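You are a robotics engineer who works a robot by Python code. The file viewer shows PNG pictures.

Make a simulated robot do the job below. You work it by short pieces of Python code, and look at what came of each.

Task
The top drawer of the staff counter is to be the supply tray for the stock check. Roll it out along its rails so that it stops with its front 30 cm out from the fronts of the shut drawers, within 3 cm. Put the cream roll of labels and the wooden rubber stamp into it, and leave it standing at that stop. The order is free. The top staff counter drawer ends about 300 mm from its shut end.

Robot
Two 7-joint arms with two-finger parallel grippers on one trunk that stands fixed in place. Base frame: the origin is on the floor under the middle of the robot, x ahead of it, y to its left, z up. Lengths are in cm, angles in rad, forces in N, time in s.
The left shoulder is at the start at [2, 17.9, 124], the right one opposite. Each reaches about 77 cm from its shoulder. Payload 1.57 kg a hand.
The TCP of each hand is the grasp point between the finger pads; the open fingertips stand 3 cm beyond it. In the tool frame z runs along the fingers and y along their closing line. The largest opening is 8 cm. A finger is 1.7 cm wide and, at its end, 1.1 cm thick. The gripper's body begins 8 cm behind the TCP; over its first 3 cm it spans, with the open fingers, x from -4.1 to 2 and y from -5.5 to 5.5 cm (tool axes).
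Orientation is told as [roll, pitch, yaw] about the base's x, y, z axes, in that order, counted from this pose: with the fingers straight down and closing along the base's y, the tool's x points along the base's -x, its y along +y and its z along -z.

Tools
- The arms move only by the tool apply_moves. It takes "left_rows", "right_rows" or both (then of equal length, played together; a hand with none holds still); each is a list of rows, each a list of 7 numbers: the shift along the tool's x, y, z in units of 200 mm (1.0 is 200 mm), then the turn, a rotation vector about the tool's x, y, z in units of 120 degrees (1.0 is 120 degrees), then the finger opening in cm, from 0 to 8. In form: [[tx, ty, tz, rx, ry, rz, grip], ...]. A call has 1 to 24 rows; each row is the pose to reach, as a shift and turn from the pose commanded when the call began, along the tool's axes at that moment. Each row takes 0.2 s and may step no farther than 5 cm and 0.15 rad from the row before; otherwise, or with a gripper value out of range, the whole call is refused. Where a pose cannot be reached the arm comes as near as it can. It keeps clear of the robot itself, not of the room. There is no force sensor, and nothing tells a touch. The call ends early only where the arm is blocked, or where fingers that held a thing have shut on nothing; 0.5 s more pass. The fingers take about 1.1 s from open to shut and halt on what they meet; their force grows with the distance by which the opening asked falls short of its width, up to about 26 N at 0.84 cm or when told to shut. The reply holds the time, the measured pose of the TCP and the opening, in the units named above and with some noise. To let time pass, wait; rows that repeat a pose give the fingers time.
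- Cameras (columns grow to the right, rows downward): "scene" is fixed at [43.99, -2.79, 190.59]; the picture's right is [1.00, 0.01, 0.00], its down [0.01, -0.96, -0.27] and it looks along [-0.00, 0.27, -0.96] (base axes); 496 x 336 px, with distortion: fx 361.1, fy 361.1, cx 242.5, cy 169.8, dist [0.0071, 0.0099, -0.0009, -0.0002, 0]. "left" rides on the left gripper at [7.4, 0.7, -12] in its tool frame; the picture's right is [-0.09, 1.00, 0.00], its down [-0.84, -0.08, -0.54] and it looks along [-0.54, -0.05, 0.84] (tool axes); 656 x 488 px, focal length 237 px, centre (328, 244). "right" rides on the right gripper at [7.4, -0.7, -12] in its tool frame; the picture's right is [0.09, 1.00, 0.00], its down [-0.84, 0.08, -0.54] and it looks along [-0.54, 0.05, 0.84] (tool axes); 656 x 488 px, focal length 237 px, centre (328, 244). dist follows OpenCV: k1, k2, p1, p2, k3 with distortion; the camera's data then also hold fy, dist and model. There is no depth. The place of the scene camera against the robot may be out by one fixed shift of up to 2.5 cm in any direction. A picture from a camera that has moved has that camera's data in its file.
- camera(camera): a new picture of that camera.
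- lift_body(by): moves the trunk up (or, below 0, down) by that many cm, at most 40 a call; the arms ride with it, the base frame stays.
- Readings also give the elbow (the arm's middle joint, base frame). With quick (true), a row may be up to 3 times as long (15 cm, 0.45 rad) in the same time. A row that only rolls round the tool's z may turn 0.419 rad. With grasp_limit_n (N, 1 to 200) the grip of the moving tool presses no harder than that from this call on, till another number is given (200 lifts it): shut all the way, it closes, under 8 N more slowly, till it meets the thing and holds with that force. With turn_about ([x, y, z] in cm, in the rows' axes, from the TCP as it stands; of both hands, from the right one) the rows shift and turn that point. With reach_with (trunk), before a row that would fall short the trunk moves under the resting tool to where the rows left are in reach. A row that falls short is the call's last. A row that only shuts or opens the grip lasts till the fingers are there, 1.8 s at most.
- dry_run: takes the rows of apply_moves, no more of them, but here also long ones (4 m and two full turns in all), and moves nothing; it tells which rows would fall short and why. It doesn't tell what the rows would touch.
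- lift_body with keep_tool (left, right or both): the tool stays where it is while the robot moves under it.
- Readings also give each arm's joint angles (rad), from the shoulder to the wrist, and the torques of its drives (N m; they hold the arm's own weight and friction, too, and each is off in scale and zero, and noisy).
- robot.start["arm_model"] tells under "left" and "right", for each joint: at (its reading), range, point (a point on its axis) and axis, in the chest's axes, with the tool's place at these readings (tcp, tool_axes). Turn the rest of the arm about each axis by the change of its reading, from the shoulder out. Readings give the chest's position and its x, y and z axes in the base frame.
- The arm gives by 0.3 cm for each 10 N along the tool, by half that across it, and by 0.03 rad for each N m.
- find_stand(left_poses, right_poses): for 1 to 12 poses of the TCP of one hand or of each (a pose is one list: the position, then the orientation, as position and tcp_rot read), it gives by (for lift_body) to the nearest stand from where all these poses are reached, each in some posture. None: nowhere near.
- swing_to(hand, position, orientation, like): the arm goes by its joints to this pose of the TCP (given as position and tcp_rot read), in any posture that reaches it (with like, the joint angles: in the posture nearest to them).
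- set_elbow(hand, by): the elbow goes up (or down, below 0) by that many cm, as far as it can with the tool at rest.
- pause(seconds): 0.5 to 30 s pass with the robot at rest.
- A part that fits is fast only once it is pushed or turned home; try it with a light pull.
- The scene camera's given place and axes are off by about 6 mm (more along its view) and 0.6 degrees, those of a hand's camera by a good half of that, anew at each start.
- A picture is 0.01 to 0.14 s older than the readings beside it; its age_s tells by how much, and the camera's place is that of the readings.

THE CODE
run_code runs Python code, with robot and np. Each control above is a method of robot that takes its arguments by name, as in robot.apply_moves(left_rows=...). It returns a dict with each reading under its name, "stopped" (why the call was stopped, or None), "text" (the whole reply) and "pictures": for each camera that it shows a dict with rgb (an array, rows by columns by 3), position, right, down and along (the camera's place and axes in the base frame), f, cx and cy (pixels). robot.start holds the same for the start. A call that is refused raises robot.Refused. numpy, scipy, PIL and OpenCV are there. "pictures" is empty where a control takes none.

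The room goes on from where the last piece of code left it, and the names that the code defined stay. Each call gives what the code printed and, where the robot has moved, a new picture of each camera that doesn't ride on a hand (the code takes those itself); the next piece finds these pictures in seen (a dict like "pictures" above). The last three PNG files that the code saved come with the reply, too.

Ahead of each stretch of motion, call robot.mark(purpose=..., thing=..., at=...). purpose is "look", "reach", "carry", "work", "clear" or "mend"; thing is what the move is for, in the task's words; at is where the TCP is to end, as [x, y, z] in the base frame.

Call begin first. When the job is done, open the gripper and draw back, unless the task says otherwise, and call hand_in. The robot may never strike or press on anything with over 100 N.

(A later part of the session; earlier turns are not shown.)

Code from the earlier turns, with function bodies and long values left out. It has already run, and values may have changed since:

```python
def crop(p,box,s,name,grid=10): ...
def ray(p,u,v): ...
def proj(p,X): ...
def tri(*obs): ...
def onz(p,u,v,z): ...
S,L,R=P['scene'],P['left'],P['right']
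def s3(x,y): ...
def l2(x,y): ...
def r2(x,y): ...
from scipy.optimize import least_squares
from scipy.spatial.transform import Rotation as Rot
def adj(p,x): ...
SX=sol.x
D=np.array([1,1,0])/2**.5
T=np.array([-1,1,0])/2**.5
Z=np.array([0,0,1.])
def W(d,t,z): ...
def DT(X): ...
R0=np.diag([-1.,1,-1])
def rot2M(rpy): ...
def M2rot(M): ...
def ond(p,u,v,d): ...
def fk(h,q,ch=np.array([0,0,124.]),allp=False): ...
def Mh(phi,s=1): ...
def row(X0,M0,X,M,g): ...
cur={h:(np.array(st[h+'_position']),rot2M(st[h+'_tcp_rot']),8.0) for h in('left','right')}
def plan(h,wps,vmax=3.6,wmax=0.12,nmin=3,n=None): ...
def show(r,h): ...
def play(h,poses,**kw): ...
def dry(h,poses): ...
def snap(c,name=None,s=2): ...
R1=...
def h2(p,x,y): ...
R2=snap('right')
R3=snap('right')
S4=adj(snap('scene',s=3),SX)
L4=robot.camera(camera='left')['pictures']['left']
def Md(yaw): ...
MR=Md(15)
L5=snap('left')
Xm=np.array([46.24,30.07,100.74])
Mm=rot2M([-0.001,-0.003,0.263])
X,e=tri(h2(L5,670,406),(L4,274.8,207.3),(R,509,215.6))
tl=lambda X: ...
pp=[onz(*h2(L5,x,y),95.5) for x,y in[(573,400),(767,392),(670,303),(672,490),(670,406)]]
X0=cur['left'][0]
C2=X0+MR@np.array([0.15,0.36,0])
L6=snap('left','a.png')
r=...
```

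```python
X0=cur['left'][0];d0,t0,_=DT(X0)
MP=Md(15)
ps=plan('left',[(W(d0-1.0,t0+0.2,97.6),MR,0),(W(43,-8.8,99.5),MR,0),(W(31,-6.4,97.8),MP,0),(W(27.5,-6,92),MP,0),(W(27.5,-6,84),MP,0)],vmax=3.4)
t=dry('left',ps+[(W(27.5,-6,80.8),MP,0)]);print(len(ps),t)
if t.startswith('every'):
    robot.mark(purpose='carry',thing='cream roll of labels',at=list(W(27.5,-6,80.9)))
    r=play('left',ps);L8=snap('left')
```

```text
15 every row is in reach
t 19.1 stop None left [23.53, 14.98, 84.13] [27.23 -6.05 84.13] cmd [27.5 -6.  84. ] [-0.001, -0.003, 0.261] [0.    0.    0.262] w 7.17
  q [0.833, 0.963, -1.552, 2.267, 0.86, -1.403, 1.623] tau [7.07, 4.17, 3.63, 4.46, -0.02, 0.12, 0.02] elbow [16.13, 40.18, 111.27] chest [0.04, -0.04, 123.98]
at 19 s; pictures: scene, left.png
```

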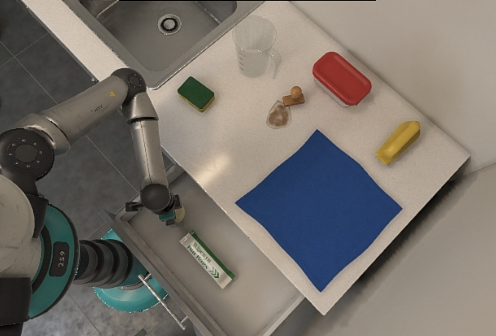

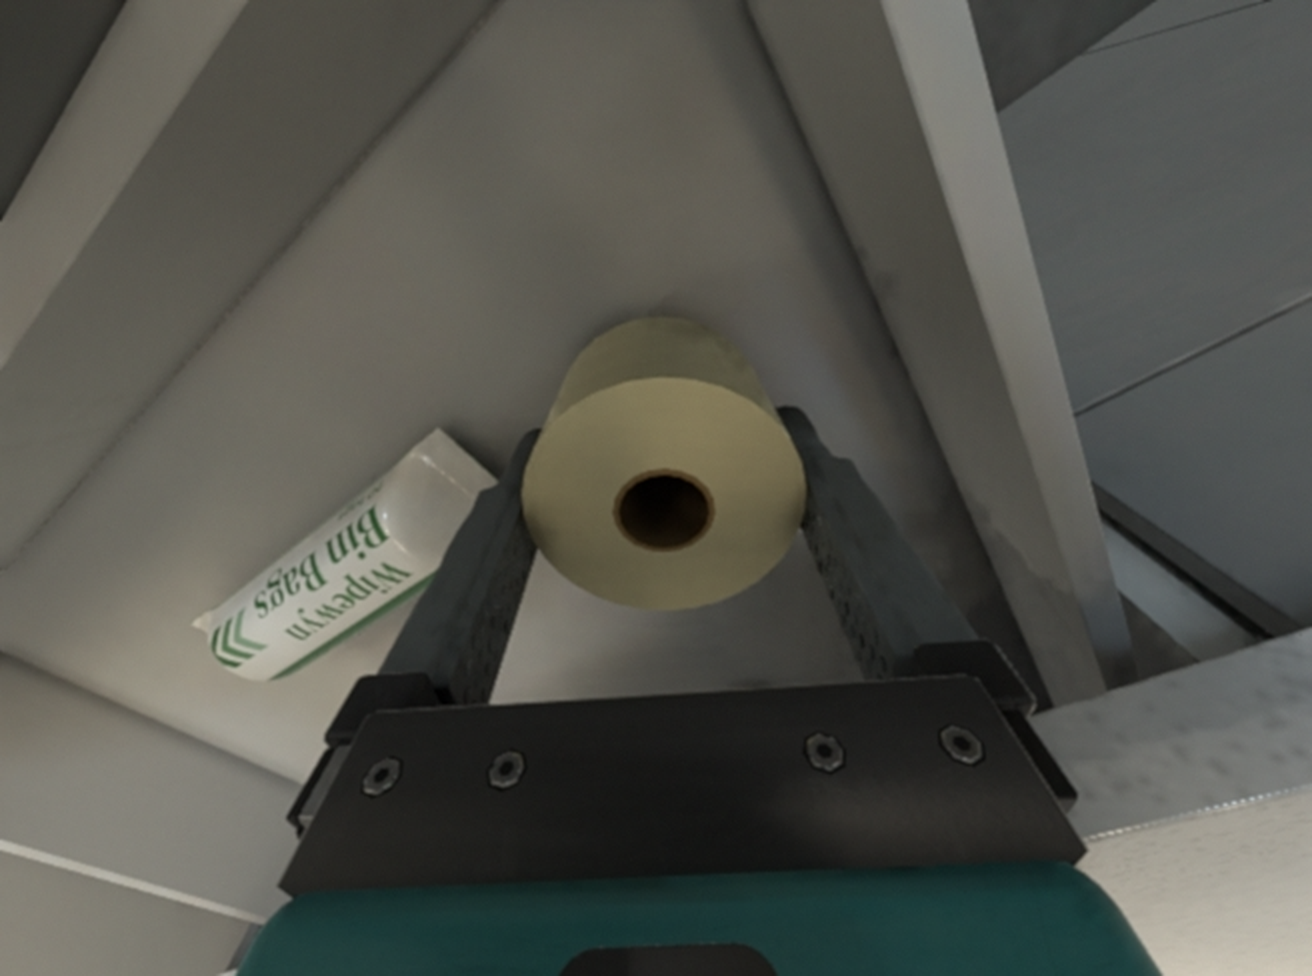

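```python
for z in (76,76.5,77,77.5):
    print(z,[DT(onz(*h2(L8,x,y),z)) for x,y in [(500,0),(160,397),(745,0),(900,350),(1050,706),(3,651),(300,781)]])
print(DT(tri(h2(L8,438,429),(L4,120,59),(S4,179,240.7))[0]),DT(tri(h2(L8,192,623),(L4,93.5,155),(S4,222.3,288.3))[0]))
# counter top from its edge
print(ond(*h2(L8,1090,838),37.87),ond(*h2(L8,1310,789),37.87))
```

```text
76 [array([14.72, -3.11, 76.  ]), array([ 14.94, -24.8 ,  76.  ]), array([19.01,  2.93, 76.  ]), array([32.07,  3.03, 76.  ]), array([63.19,  2.8 , 76.  ]), array([ 17.53, -51.39,  76.  ]), array([ 38.39, -50.86,  76.  ])]
76.5 [array([14.88, -3.08, 76.5 ]), array([ 15.1 , -24.23,  76.5 ]), array([19.07,  2.81, 76.5 ]), array([31.81,  2.9 , 76.5 ]), array([62.14,  2.69, 76.5 ]), array([ 17.63, -50.16,  76.5 ]), array([ 37.96, -49.64,  76.5 ])]
77 [array([15.05, -3.05, 77.  ]), array([ 15.26, -23.66,  77.  ]), array([19.12,  2.69, 77.  ]), array([31.54,  2.77, 77.  ]), array([61.09,  2.57, 77.  ]), array([ 17.71, -48.92,  77.  ]), array([ 37.53, -48.42,  77.  ])]
77.5 [array([15.2 , -3.03, 77.5 ]), array([ 15.41, -23.09,  77.5 ]), array([19.18,  2.57, 77.5 ]), array([31.27,  2.66, 77.5 ]), array([60.05,  2.45, 77.5 ]), array([ 17.8 , -47.69,  77.5 ]), array([ 37.11, -47.21,  77.5 ])]
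[ 22.82 -13.94  79.06] [ 22.87 -32.99  79.13]
[37.87 -1.08 91.11] [37.87  3.08 91.13]
at 19 s; pictures: none, as the robot has not moved
```

```python
def adjh(p,x):
    q=dict(p);A=np.stack([p['right'],p['down'],p['along']],1);q['position']=p['position']+A@x[:3]
    A2=A@Rot.from_rotvec(x[3:]).as_matrix();q['right'],q['down'],q['along']=A2.T;return q
def o(c,p,u,v,h=False): return (c,p,u/2-.25,v/2-.25) if h else (c,p,u,v)
PT={'hole':[o(0,S,248.2,149.3),o(1,L4,274.8,207.3),o(2,R,509,215.6),o(1,L5,334.3,202.7),o(1,L6,666,509,1)],
'c1':[o(0,S,234.4,202.2),o(1,L,374,361,1),o(2,R,836,350,1),o(1,L5,337,216,1),o(1,L6,200,238,1)],
'c2':[o(0,S,316.6,128.7),o(1,L,686,571,1),o(2,R,971,585,1),o(1,L5,736,660,1)],
'c3':[o(0,S,320,292),o(1,L,251,598,1),o(2,R,553,548,1),o(1,L5,5,575,1)],
'corner':[o(0,S,323.3,315),o(1,L,209,603,1),o(2,R,502,547,1),o(2,R3,845,639,1)],
'knob':[o(0,S,295.8,91),o(1,L4,397.7,274.2),o(2,R,567,289)],
'p1':[o(0,S,179,240.7),o(1,L4,120,59),o(1,L8,438,429,1)],
'p2':[o(0,S,191.7,229),o(1,L4,154,84)],
'p3':[o(0,S,234.3,276),o(1,L4,123,171),o(1,L5,104,146,1)],
'p4':[o(0,S,222.3,288.3),o(1,L4,93.5,155),o(1,L8,192,623,1)],
'eL':[o(0,S,214.5,204),o(2,R,415.5,123.7),o(2,R1,689,77,1)],
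'eR':[o(2,R,331,190.7),o(2,R1,642,537,1)],
'2L':[o(2,R,396,117),o(2,R1,406,72,1),o(2,R2,277,17,1)],
'2R':[o(2,R,330.5,171),o(2,R1,459,456,1),o(2,R2,398,529,1)],
'stain':[o(0,S,277.5,100),o(1,L4,391,231.7),o(2,R,555,250)]}
names=list(PT)
# lines: params ztop,zfloor,dedge,dfront,tleft,tright,zwall,ang
LN=[('d',2,0,[o(2,R,413.7,151),o(2,R,613,0),o(1,L,236,0),o(0,S,205.2,190.5),o(0,S,103,85),o(0,S,323.3,315),o(2,R1,1076,0,1),o(2,R1,828,605,1),o(1,L8,1090,838,1),o(1,L8,1310,789,1),o(1,L5,350,0,1),o(1,L5,84,349,1),o(1,L6,137,0,1),o(1,L6,2,234,1)]),
('d',3,1,[o(1,L4,46,190.5),o(1,L4,80,2),o(0,S,127.7,220.7),o(0,S,171.5,271.5),o(1,L8,500,0,1),o(1,L8,160,397,1)]),
('t',4,1,[o(1,L4,229,11.5),o(0,S,127.7,220.7),o(0,S,183.5,171),o(1,L8,745,0,1),o(1,L8,900,350,1),o(1,L8,1050,706,1)]),
('t',5,1,[o(1,L4,46,190.5),o(1,L4,131,234),o(0,S,292,297.5),o(1,L8,3,651,1),o(1,L8,300,781,1)]),
('d',3,6,[o(1,L4,5.5,202),o(1,L4,24.5,2),o(0,S,119,217.5),o(1,L8,247,0,1),o(1,L8,2,369,1)]),
('t',4,6,[o(0,S,119,217.5),o(0,S,179,165.5),o(1,L8,880,0,1),o(1,L8,1106,690,1)]),
('t',5,6,[o(1,L4,5.5,202),o(1,L4,121,258),o(0,S,301,294.5),o(1,L8,2,840,1),o(1,L8,262,916,1)])]
def res(x):
    cs=x[:18].reshape(3,6);lp=x[18:26];Xs=x[26:].reshape(-1,3);out=[]
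    cam=lambda c,p: adjh(p,cs[c])
    for n,X in zip(names,Xs):
        for c,p,u,v in PT[n]: out+=list(proj(cam(c,p),X)[0]-[u,v])
    Rz=Rot.from_rotvec([0,0,lp[7]]).as_matrix();D_,T_=Rz@D,Rz@T
    for k,i,j,obs in LN:
        P0,dirn=((D_*lp[i]+Z*lp[j]),T_) if k=='d' else ((T_*lp[i]+Z*lp[j]),D_)
        for c,p,u,v in obs:
            q=cam(c,p);oo,dd=ray(q,u,v);n=np.cross(P0-oo,dirn)
            out.append(q['f']*(n@dd)/(dd@q['along'])/np.hypot(n@q['right'],n@q['down']))
    out=np.array(out)/0.7
    return np.r_[out,cs[0,:3]/1.5,cs[0,3:]/.008,cs[1:,:3].ravel()/.3,cs[1:,3:].ravel()/.005]
x0=np.r_[np.zeros(18),[90.6,77,37.9,15.1,2.2,-49.4,84.3,0],np.concatenate([tri(*[ob[1:] for ob in PT[n]])[0] for n in names])]
sol=least_squares(res,x0,loss='soft_l1');cov=np.linalg.inv(sol.jac.T@sol.jac)
CS=sol.x[:18].reshape(3,6);print(CS.round(4));print(sol.x[18:26].round(3),np.sqrt(np.diag(cov))[18:26].round(2),np.sqrt(np.mean(sol.fun**2)))
for n,X in zip(names,sol.x[26:].reshape(-1,3)): print(n,X.round(2),DT(X))
```

```text
[[ 5.2510e-01 -1.2088e+00  1.3885e+00 -2.6000e-03 -3.0000e-04 -5.3000e-03]
 [-1.0860e-01 -1.8670e-01 -3.7800e-02  1.4000e-03 -8.0000e-04  7.8000e-03]
 [ 3.3150e-01 -3.0900e-02 -7.1670e-01  4.2000e-03  6.6000e-03  2.5000e-03]]
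[ 9.1047e+01  7.6898e+01  3.7807e+01  1.4827e+01  2.8360e+00 -4.8307e+01
  8.4614e+01 -2.0000e-03] [0.17 0.21 0.13 0.13 0.2  0.29 0.19 0.  ] 0.8408439271108301
hole [45.6  30.15 96.58] [ 53.56 -10.92  96.58]
c1 [42.04 16.44 91.55] [ 41.35 -18.11  91.55]
c2 [65.32 38.43 91.81] [ 73.36 -19.01  91.81]
c3 [64.63 -6.53 91.64] [ 41.08 -50.32  91.64]
corner [ 65.36 -12.    91.08] [ 37.73 -54.7   91.08]
knob [58.43 47.24 97.69] [74.72 -7.92 97.69]
p1 [25.45  6.53 79.36] [ 22.62 -13.38  79.36]
p2 [29.11 10.17 79.3 ] [ 27.78 -13.39  79.3 ]
p3 [42.35 -3.28 78.75] [ 27.62 -32.27  78.75]
p4 [38.73 -6.84 79.29] [ 22.55 -32.22  79.29]
eL [35.68 17.77 80.61] [ 37.79 -12.66  80.61]
eR [49.91  3.52 80.66] [ 37.78 -32.81  80.66]
2L [35.89 17.96 65.69] [ 38.08 -12.68  65.69]
2R [49.69  3.47 66.38] [ 37.59 -32.68  66.38]
stain [54.03 47.35 91.62] [71.68 -4.73 91.62]
at 19 s; pictures: none, as the robot has not moved
```

```python
r=play('left',[(W(27.5,-5.8,z),MP,0) for z in (82.9,81.6,80.8,80.3)])
L9=snap('left')
```

```text
t 20.4 stop None left [23.48, 15.24, 80.19] [27.38 -5.83 80.19] cmd [27.5 -5.8 80.3] [-0.001, -0.003, 0.261] [0.    0.    0.262] w 7.17
  q [0.766, 0.932, -1.58, 2.162, 0.785, -1.323, 1.597] tau [6.73, 4.2, 3.37, 4.58, 0.03, 0.06, -0.02] elbow [15.81, 39.4, 110.06] chest [0.04, -0.04, 123.98]
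at 20 s; pictures: scene, left.png
```

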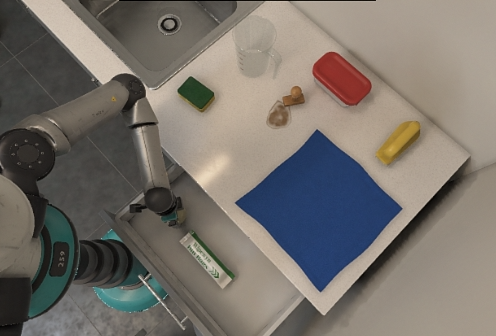

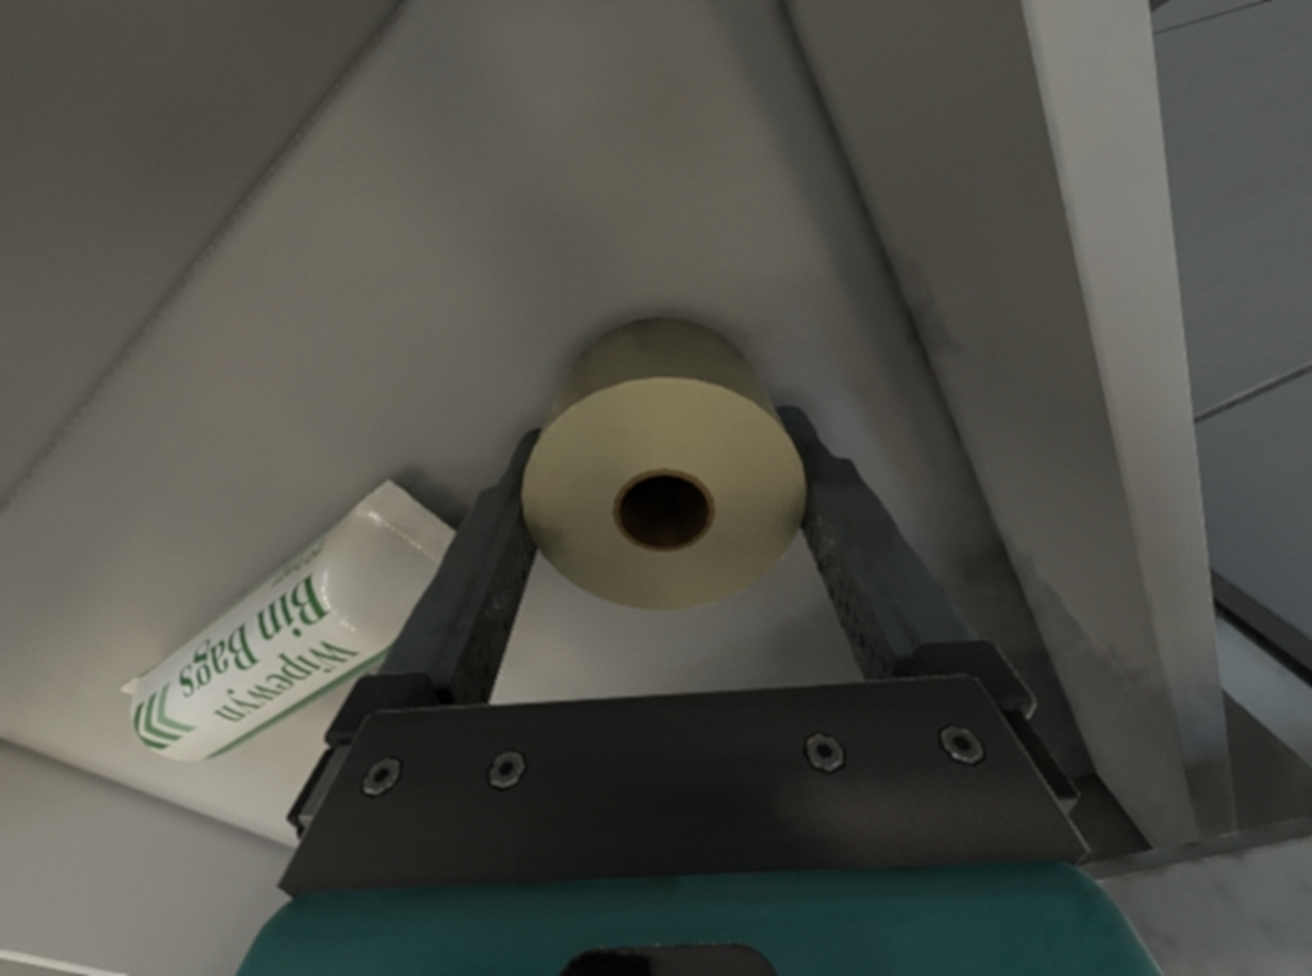

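```python
for z in (75.5,76,76.5,77):
    a=[DT(onz(*h2(L8,x,y),z)) for x,y in [(500,0),(160,397),(745,0),(900,350),(3,651),(300,781)]]
    b=[DT(onz(*h2(L9,x,y),z)) for x,y in [(405,0),(5,503),(780,0),(915,335),(2,738),(293,846)]]
    print(z,[tuple(v[:2].tolist()) for v in a]);print('    ',[tuple(v[:2].tolist()) for v in b])
# roll's bottom rim in the camera's own terms
for zt in (81,81.5,82,82.5):
    pp=np.array([onz(*h2(L9,x,y),zt) for x,y in[(523,490),(805,485),(660,377),(665,609),(560,411),(770,412)]])
    s=least_squares(lambda c:np.hypot(*(pp[:,:2]-c[:2]).T)-c[2],[23,15,3.6]).x
    zz=np.arange(75,78,.02);e=[abs(np.hypot(*(onz(*h2(L9,658,317),z)[:2]-s[:2]))-s[2]) for z in zz]
    print(zt,s.round(2),'bottom',zz[np.argmin(e)].round(2))
```

```text
75.5 [(14.56, -3.15), (14.79, -25.37), (18.96, 3.05), (32.34, 3.14), (17.44, -52.62), (38.81, -52.08)]
     [(14.48, -4.7), (14.58, -31.51), (20.02, 3.1), (30.31, 3.08), (21.53, -53.48), (41.65, -53.0)]
76 [(14.72, -3.11), (14.94, -24.8), (19.01, 2.93), (32.07, 3.03), (17.53, -51.39), (38.39, -50.86)]
     [(14.69, -4.6), (14.78, -30.63), (20.06, 2.96), (30.04, 2.93), (21.53, -51.95), (41.05, -51.48)]
76.5 [(14.88, -3.08), (15.1, -24.23), (19.07, 2.81), (31.81, 2.9), (17.63, -50.16), (37.96, -49.64)]
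     [(14.89, -4.53), (14.98, -29.76), (20.1, 2.82), (29.78, 2.8), (21.52, -50.42), (40.45, -49.97)]
77 [(15.05, -3.05), (15.26, -23.66), (19.12, 2.69), (31.54, 2.77), (17.71, -48.92), (37.53, -48.42)]
     [(15.1, -4.43), (15.18, -28.87), (20.13, 2.68), (29.52, 2.65), (21.52, -48.89), (39.85, -48.45)]
81 [24.34 15.48  4.14] bottom 75.0
81.5 [23.99 15.41  3.96] bottom 75.72
82 [23.64 15.34  3.77] bottom 76.48
82.5 [23.29 15.28  3.59] bottom 77.24
at 20 s; pictures: none, as the robot has not moved
```

```python
r=play('left',[(W(27.5,-5.8,79.95),MP,0)])
robot.mark(purpose='clear',thing='cream roll of labels',at=list(W(27.5,-5.8,88)))
r=play('left',[(W(27.5,-5.8,79.95),MP,8.0)])
L10=snap('left')
S5=adj(robot.camera(camera='scene')['pictures']['scene'],SX)
crop(S5,(220,5,380,135),7,'a.png')
def Mt(yaw,tilt): return Rot.from_euler('z',yaw,degrees=True).as_matrix()@Rot.from_euler('y',-tilt,degrees=True).as_matrix()@R0
K=np.array([59.2,47.5,96.9]);X0,M0,_=cur['left']
for yaw in (30,45):
  for tilt in (30,35,40,45):
    M=Mt(yaw,tilt);M2=Mt(-30,tilt)
    print(yaw,tilt,robot.dry_run(left_rows=[row(X0,M0,*p) for p in [(W(27.5,-5.8,97),MP,8),(W(45,-7,102),Mt(25,tilt/2),7),(K-9*M[:,2],M,6),(K,M,6),(K+5*Z-3*D,M,0),(W(27,-41,99),M2,0),(W(27,-41,82),M2,0)]])['text'])
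```

```text
t 20.8 stop None left [23.58, 15.18, 80.19] [27.41 -5.94 80.19] cmd [27.5  -5.8  79.95] [-0.001, -0.005, 0.261] [0.    0.    0.262] w 7.17
  q [0.763, 0.93, -1.58, 2.159, 0.784, -1.319, 1.597] tau [5.36, 3.49, 2.76, 2.89, -0.01, 0.55, -0.04] elbow [15.59, 39.53, 110.11] chest [0.03, -0.05, 123.98]
t 21.4 stop None left [23.59, 15.19, 79.95] [27.42 -5.94 79.95] cmd [27.5  -5.8  79.95] [-0.001, -0.003, 0.261] [0.    0.    0.262] w 7.98
  q [0.761, 0.929, -1.581, 2.152, 0.78, -1.316, 1.595] tau [6.01, 3.72, 3.26, 3.94, -0.03, 0.07, -0.03] elbow [15.44, 39.39, 109.49] chest [0.04, -0.05, 123.97]
30 30 every row is in reach
30 35 every row is in reach
30 40 every row is in reach
30 45 every row is in reach
45 30 every row is in reach
45 35 every row is in reach
45 40 every row is in reach
45 45 every row is in reach
at 21 s; pictures: scene, left.png, a.png
```

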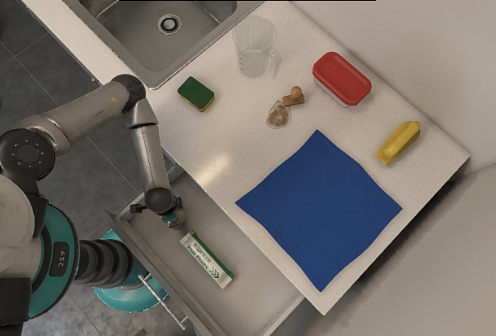

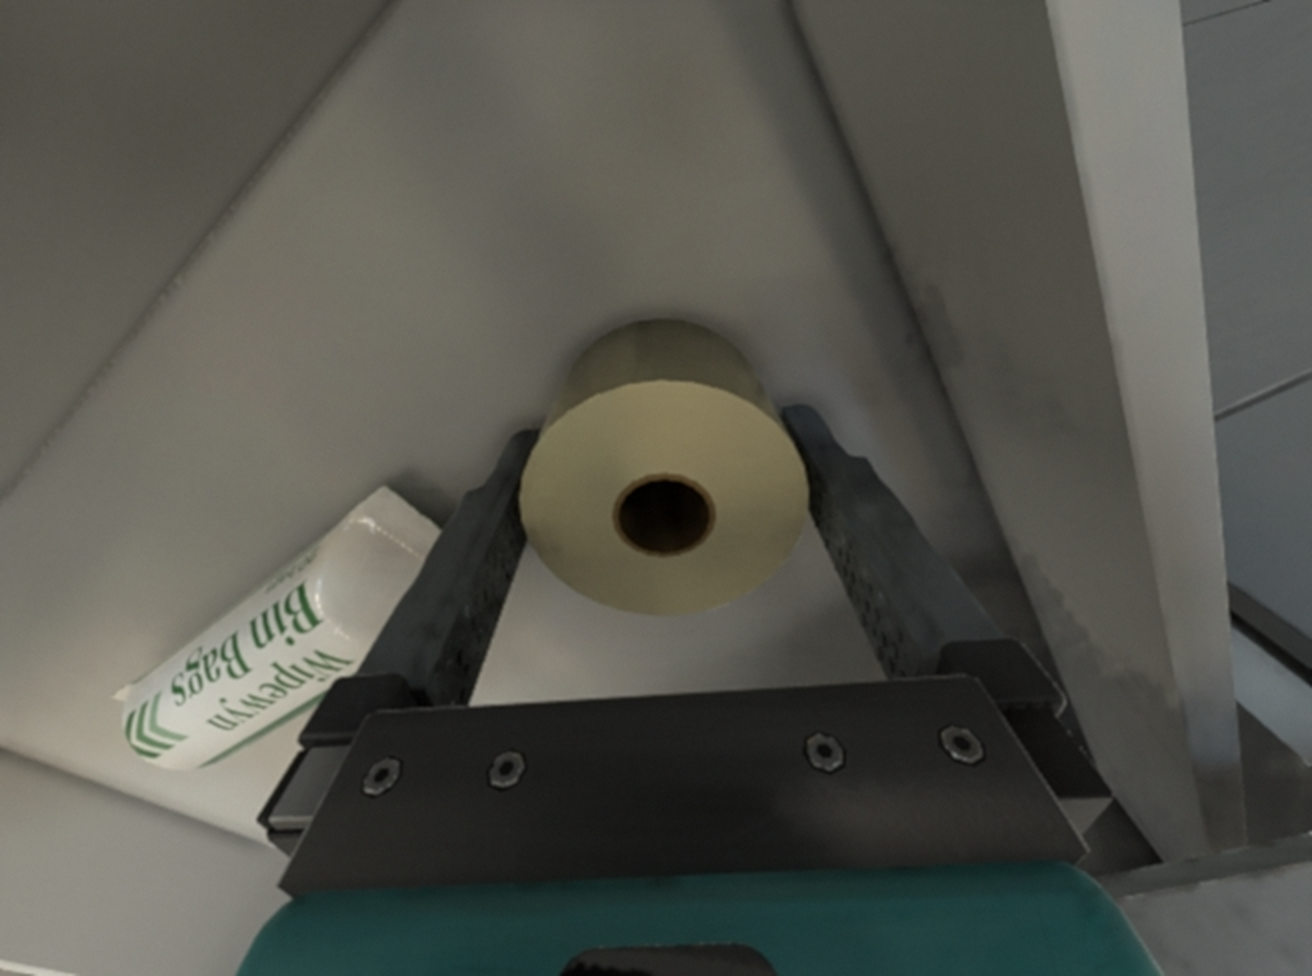

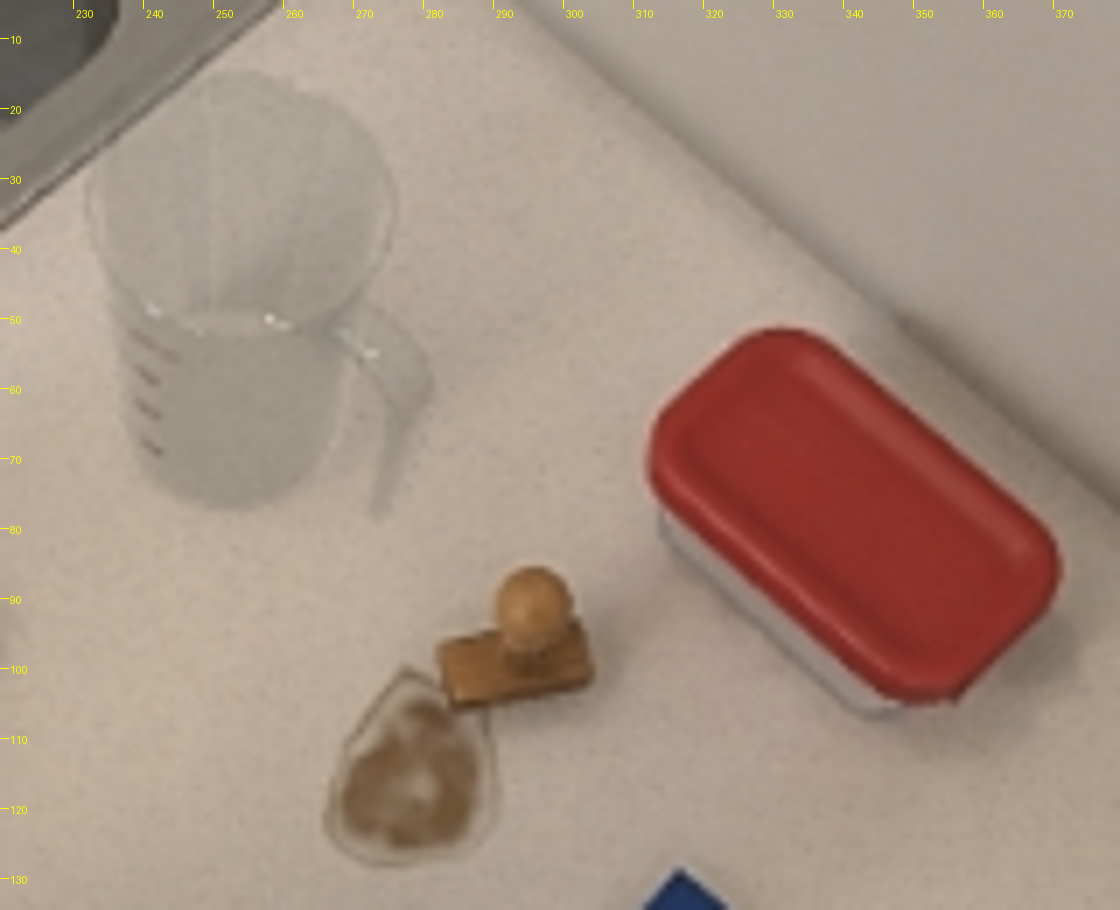

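```python
for z in (101,103,105): print('jug handle',DT(onz(S5,279,62,z)),DT(onz(S5,281,58,z)))
print('box',DT(onz(S5,313,75,97)),DT(K))
MS=Mt(50,40);pre=K-8*MS[:,2]
ps=plan('left',[(W(27.5,-5.8,86.5),MP,8),(W(29.5,-6,95.5),Mt(17,3),8),(W(38,-7,100.5),Mt(24,12),7.5),(W(56,-8.8,103),Mt(41,31),6),(pre,MS,5.5)],vmax=3.7)
t=dry('left',ps+[(K,MS,5.5)]);print(len(ps),t)
if t.startswith('every'):
    robot.mark(purpose='reach',thing='wooden rubber stamp',at=list(K))
    r=play('left',ps);L11=snap('left');S6=adj(snap('scene',s=3),SX)
```

```text
jug handle [ 76.77  -0.42 101.  ] [7.808e+01 8.000e-02 1.010e+02]
jug handle [ 75.72  -1.16 103.  ] [ 77.    -0.67 103.  ]
jug handle [ 74.67  -1.91 105.  ] [ 75.91  -1.43 105.  ]
box [82.9 -8.7 97. ] [75.45 -8.27 96.9 ]
18 every row is in reach
t 25.5 stop None left [55.7, 43.49, 102.84] [ 70.14  -8.63 102.84] cmd [ 70.33  -8.72 103.03] [0.002, -0.697, 0.873] [ 0.    -0.698  0.873] w 5.57
  q [1.299, 0.937, -1.304, 1.307, 0.738, -1.351, 1.295] tau [12.08, 2.8, 4.75, 1.11, -0.63, 0.29, 0.01] elbow [20.69, 40.11, 119.51] chest [0.02, 0.01, 123.82]
at 25 s; pictures: scene, left.png, scene.png
```

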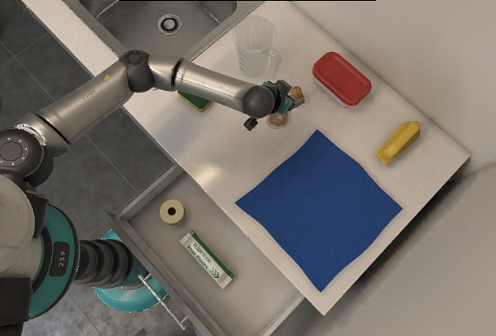

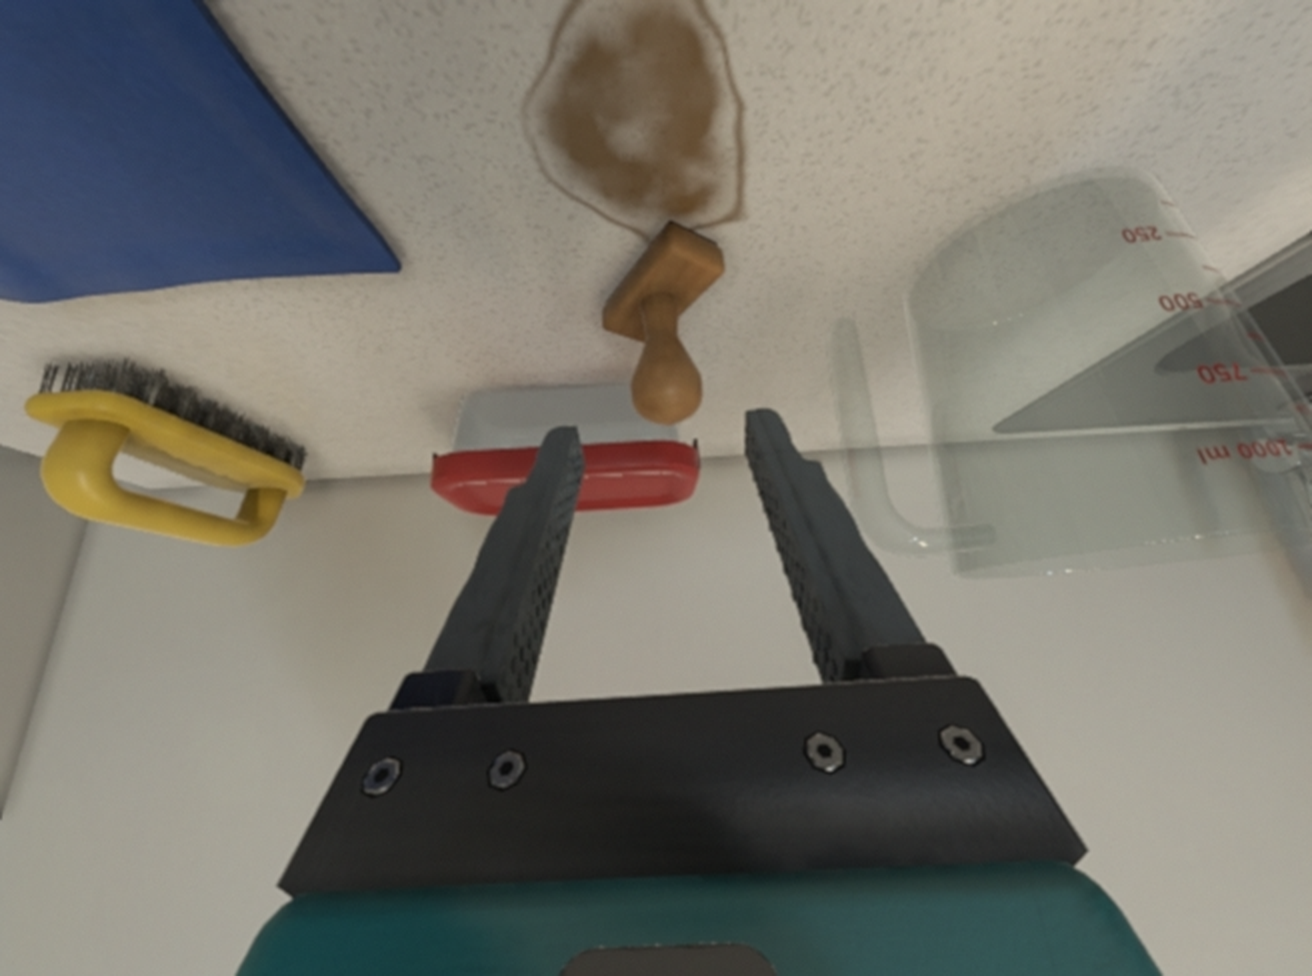

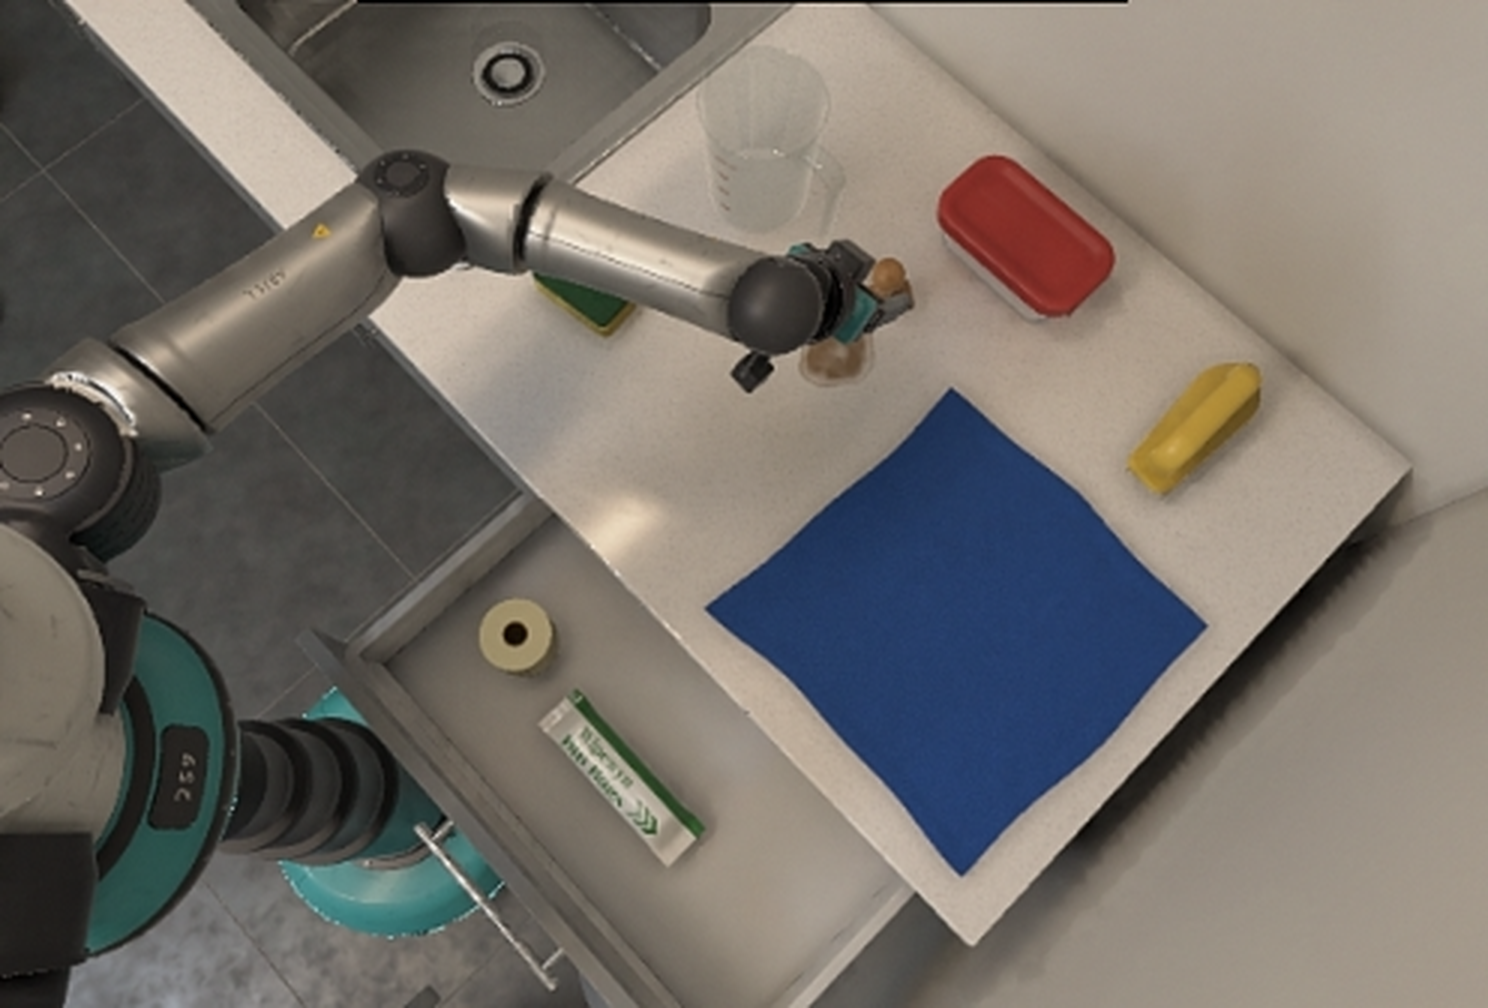

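```python
Xm=np.array(r['left_position']);Mm=rot2M(r['left_tcp_rot'])
for obs in ([h2(L11,667,389),(L4,397.7,274.2)],[h2(L11,667,389),(L4,397.7,274.2),(R,567,289),(S4,295.8,91)]):
    X,e=tri(*obs);print(X,e,tl(X))
a=adjh(L11,CS[1]);X,e=tri(h2(a,667,389),(adjh(L4,CS[1]),397.7,274.2),(adjh(R,CS[2]),567,289),(adjh(S,CS[0]),295.8,91));print(X,e,tl(X))
print('stain',tri(h2(L11,745,217),(L4,391,231.7),(R,555,250),(S4,277.5,100)))
print('c2',tri(h2(L11,402,270),l2(686,571),r2(971,585),(S4,316.6,128.7)))
X,e=tri(h2(L11,885,535),(S4,279,61));print('jug handle',X,e,tl(X))
X,e=tri(h2(L11,845,320),(S4,273.5,78.5));print('jug handle end',X,e,tl(X))
```

```text
[58.73 47.47 97.44] [0.09, 0.09] [-0.36  0.22  7.35]
[59.57 47.8  96.54] [0.59, 0.08, 0.29, 0.32] [-0.39 -0.21  8.55]
[58.58 47.34 97.43] [0.18, 0.07, 0.19, 0.07] [-0.21  0.25  7.23]
stain (array([54.91, 47.92, 90.34]), [0.8, 0.21, 0.4, 0.29])
c2 (array([66.67, 38.62, 90.75]), [0.41, 0.1, 0.2, 0.19])
jug handle [ 53.51  52.54 104.22] [0.77, 0.77] [-5.12  7.49  2.51]
jug handle end [53.14 52.83 94.46] [0.51, 0.51] [1.15 7.94 9.98]
at 25 s; pictures: none, as the robot has not moved
```

```python
GS=cur['left'][0]+MS@np.array([0,0.1,7.2])
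robot.mark(purpose='reach',thing='wooden rubber stamp',at=list(GS))
r=play('left',plan('left',[(GS,MS,4.8)],vmax=2.6))
L12=snap('left','a.png')
if not r['stopped']:
    r=play('left',[(GS,MS,0.0)],grasp_limit_n=15);ZG=r['left_position'][2]
    L13=snap('left')
```

```text
t 27.2 stop None left [58.77, 47.17, 97.4] [74.91 -8.2  97.4 ] cmd [74.93 -8.22 97.51] [0.006, -0.698, 0.869] [-0.    -0.698  0.873] w 4.74
  q [1.236, 0.796, -1.299, 0.918, 0.731, -1.107, 1.164] tau [13.32, 2.77, 3.57, 0.89, -0.49, 0.33, 0.01] elbow [23.05, 36.75, 117.19] chest [0.03, 0.02, 123.82]
t 28.7 stop None left [58.77, 47.17, 97.4] [74.91 -8.2  97.4 ] cmd [74.93 -8.22 97.51] [0.006, -0.698, 0.869] [-0.    -0.698  0.873] w 3.03
  q [1.236, 0.796, -1.299, 0.918, 0.731, -1.107, 1.164] tau [13.16, 3.33, 3.95, 1.13, -0.51, 0.29, -0.01] elbow [23.05, 36.75, 117.19] chest [0.03, 0.02, 123.82]
at 29 s; pictures: scene, a.png, left.png
```

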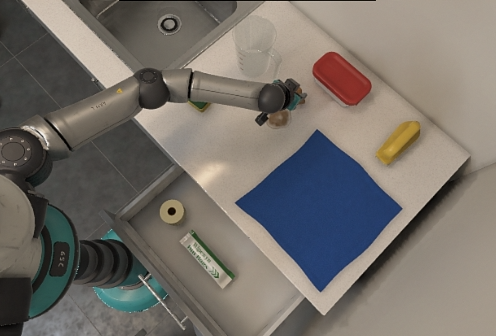

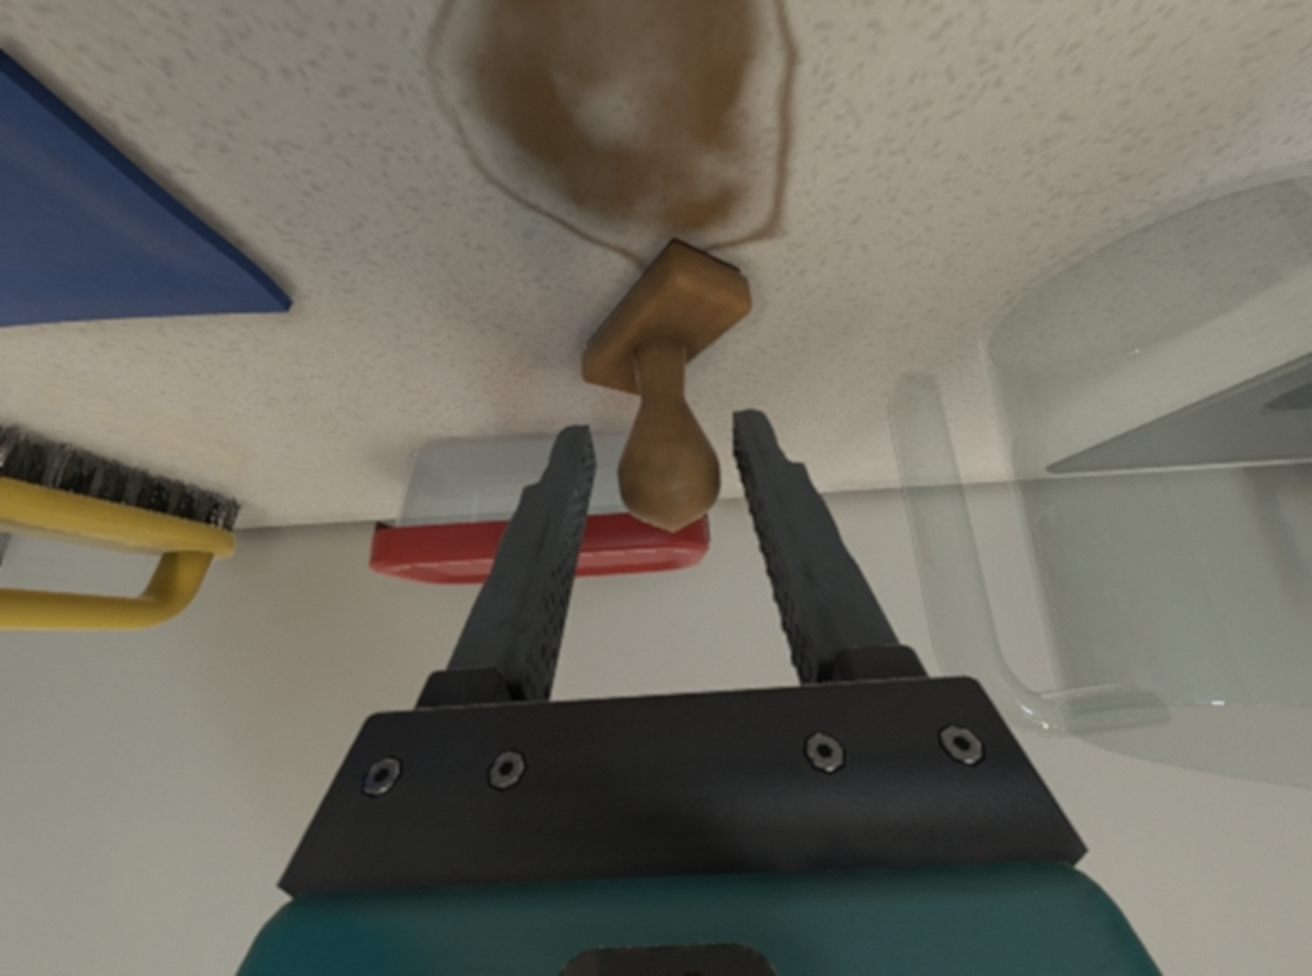

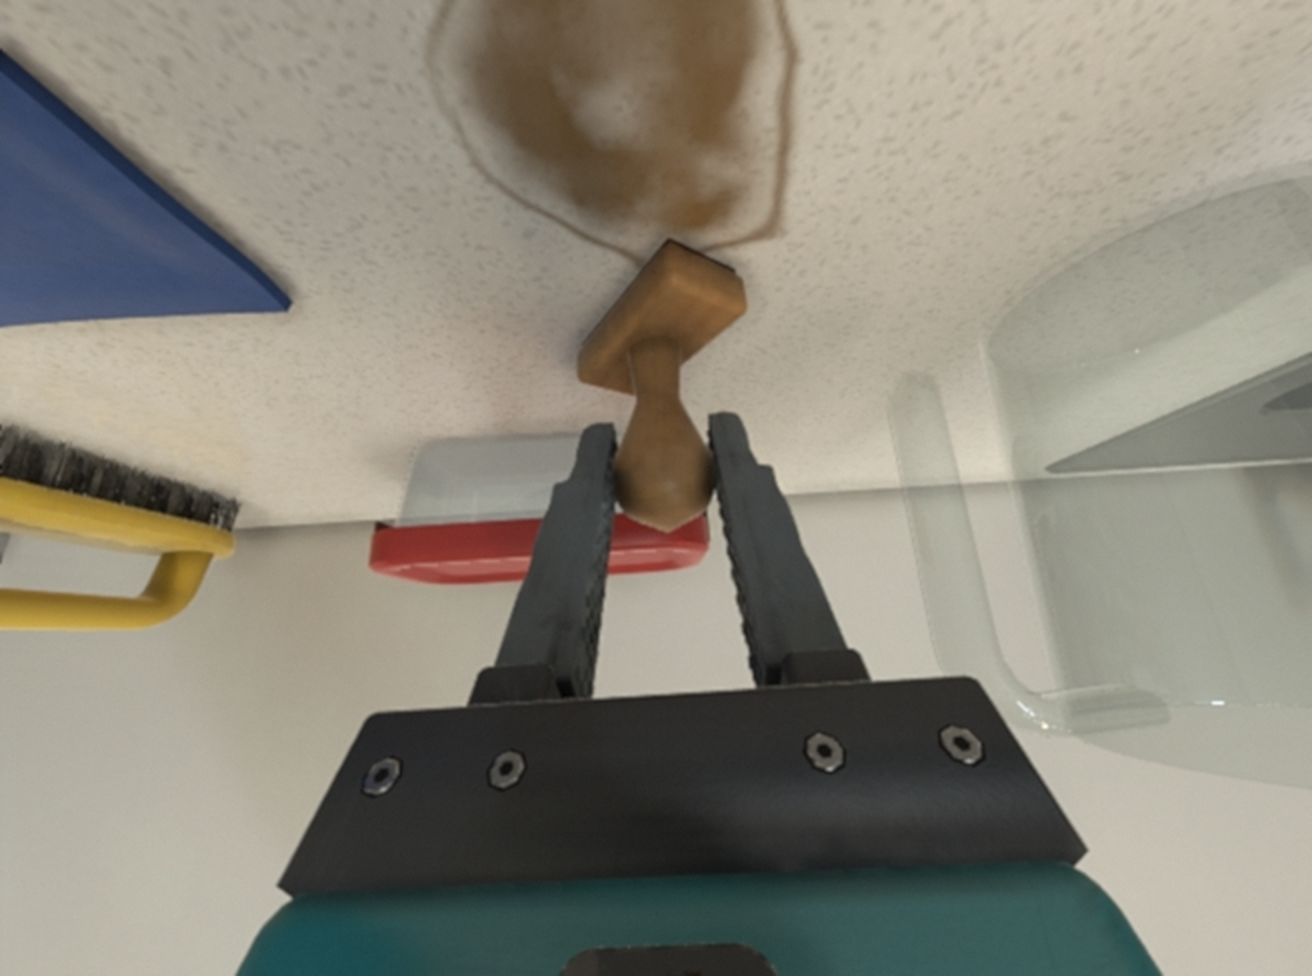

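```python
MQ=Mt(-25,40);Q=lambda z:W(26.5,-40.5,z)
ps=plan('left',[(W(73.3,-8.6,100.3),MS,0),(W(65,-12,102.2),Mt(44,40),0),(W(46,-28,102.2),Mt(7,40),0),(W(31,-38.5,100.5),Mt(-19,40),0),(Q(94),MQ,0),(Q(85.5),MQ,0)],vmax=3.7)
t=dry('left',ps+[(Q(82.8),MQ,0)]);print(len(ps),t)
if t.startswith('every'):
    robot.mark(purpose='carry',thing='wooden rubber stamp',at=list(Q(83.1)))
    r=play('left',ps);L14=snap('left');S7=adj(snap('scene',s=3),SX)
```

```text
22 every row is in reach
t 33.6 stop None left [47.31, -10.11, 85.6] [ 26.3 -40.6  85.6] cmd [ 26.5 -40.5  85.5] [-0.005, -0.697, -0.432] [-0.    -0.698 -0.436] w 3.01
  q [1.026, 0.18, -1.635, 1.445, 0.403, -0.988, 1.168] tau [11.5, -2.27, 4.49, 3.68, -0.52, 0.22, 0.02] elbow [26.81, 20.55, 108.72] chest [0.03, 0.02, 123.83]
at 34 s; pictures: scene, left.png, scene.png
```

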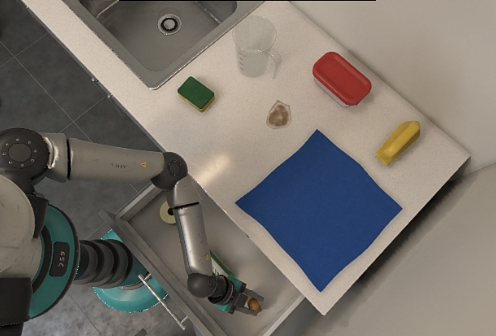

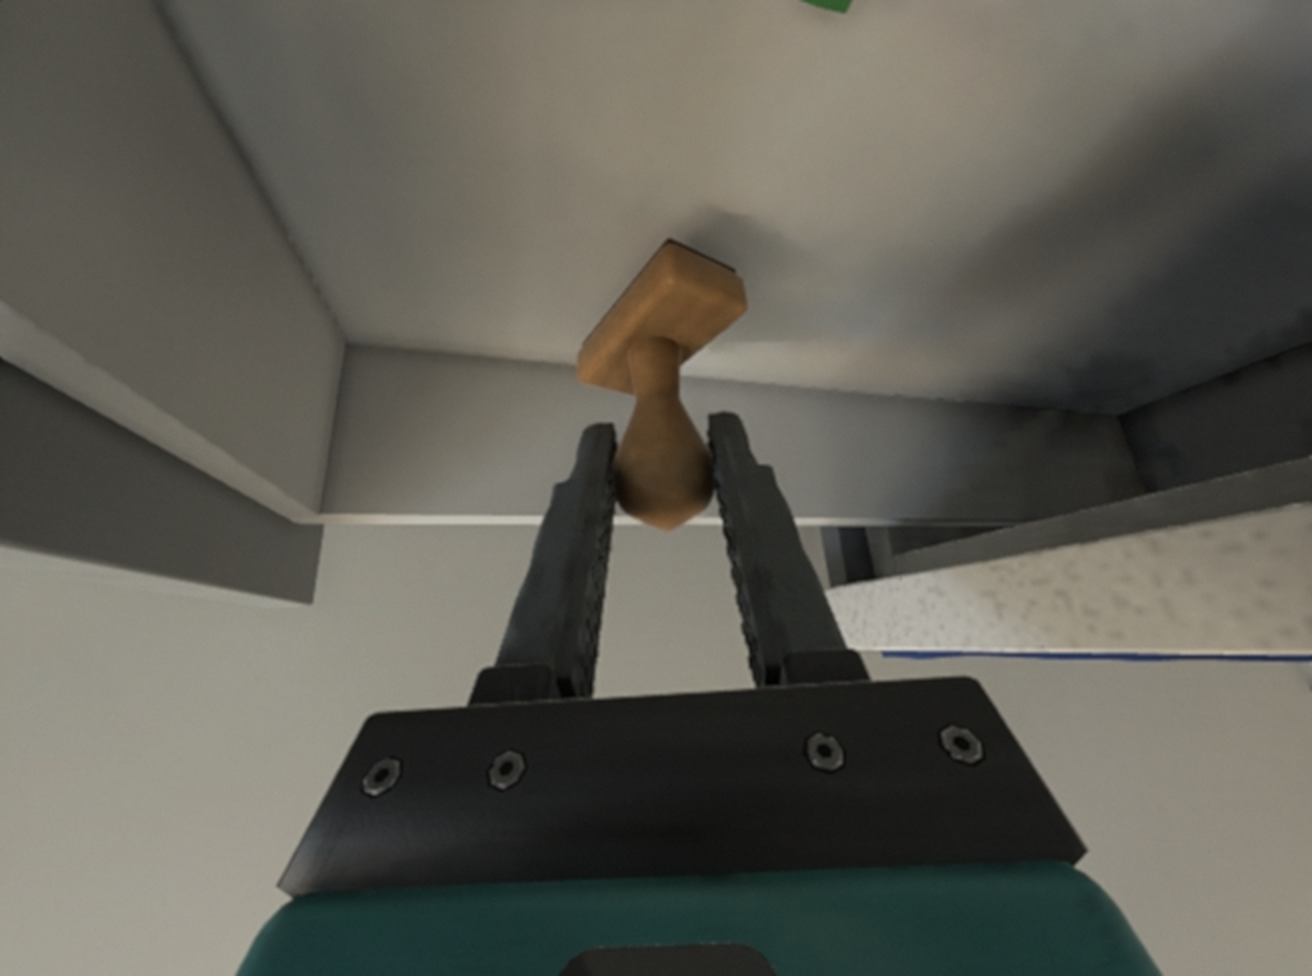

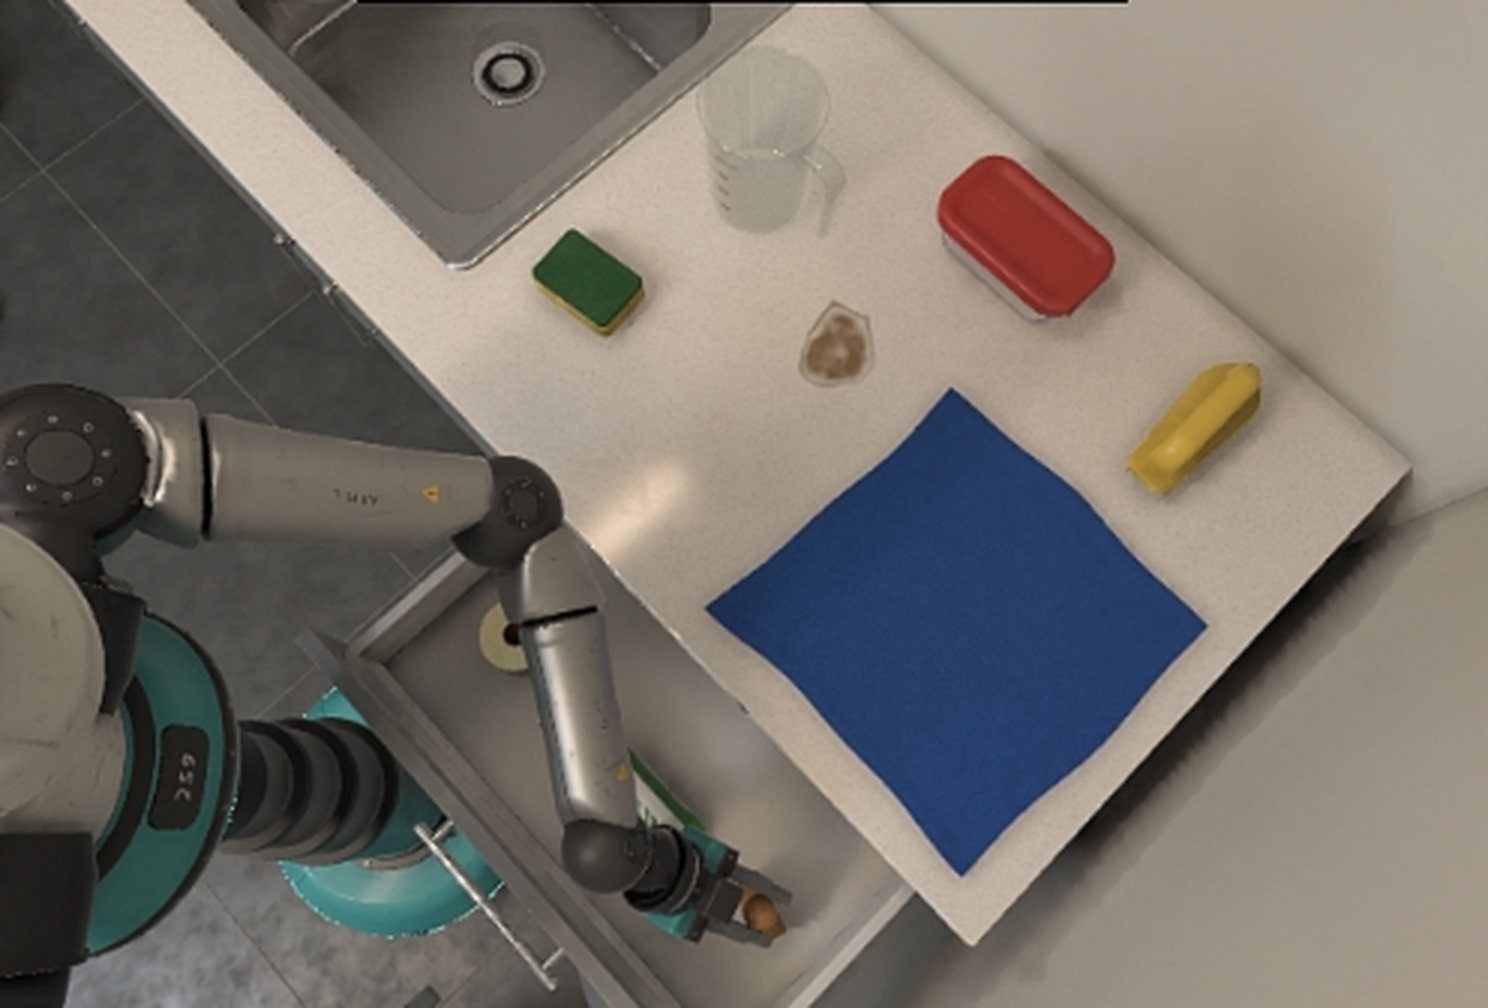

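```python
r=play('left',[(Q(z),MQ,0) for z in (84.6,83.7,83.15,82.9)])
L15=snap('left')
```

```text
t 34.8 stop None left [47.32, -9.97, 83.14] [ 26.41 -40.51  83.14] cmd [ 26.5 -40.5  82.9] [-0.001, -0.697, -0.435] [ 0.    -0.698 -0.436] w 3.01
  q [0.981, 0.161, -1.644, 1.37, 0.36, -0.932, 1.169] tau [9.94, -1.45, 3.61, 1.74, 0.03, 0.21, -0.05] elbow [26.28, 19.63, 107.51] chest [0.01, 0.03, 123.83]
at 35 s; pictures: scene, left.png
```

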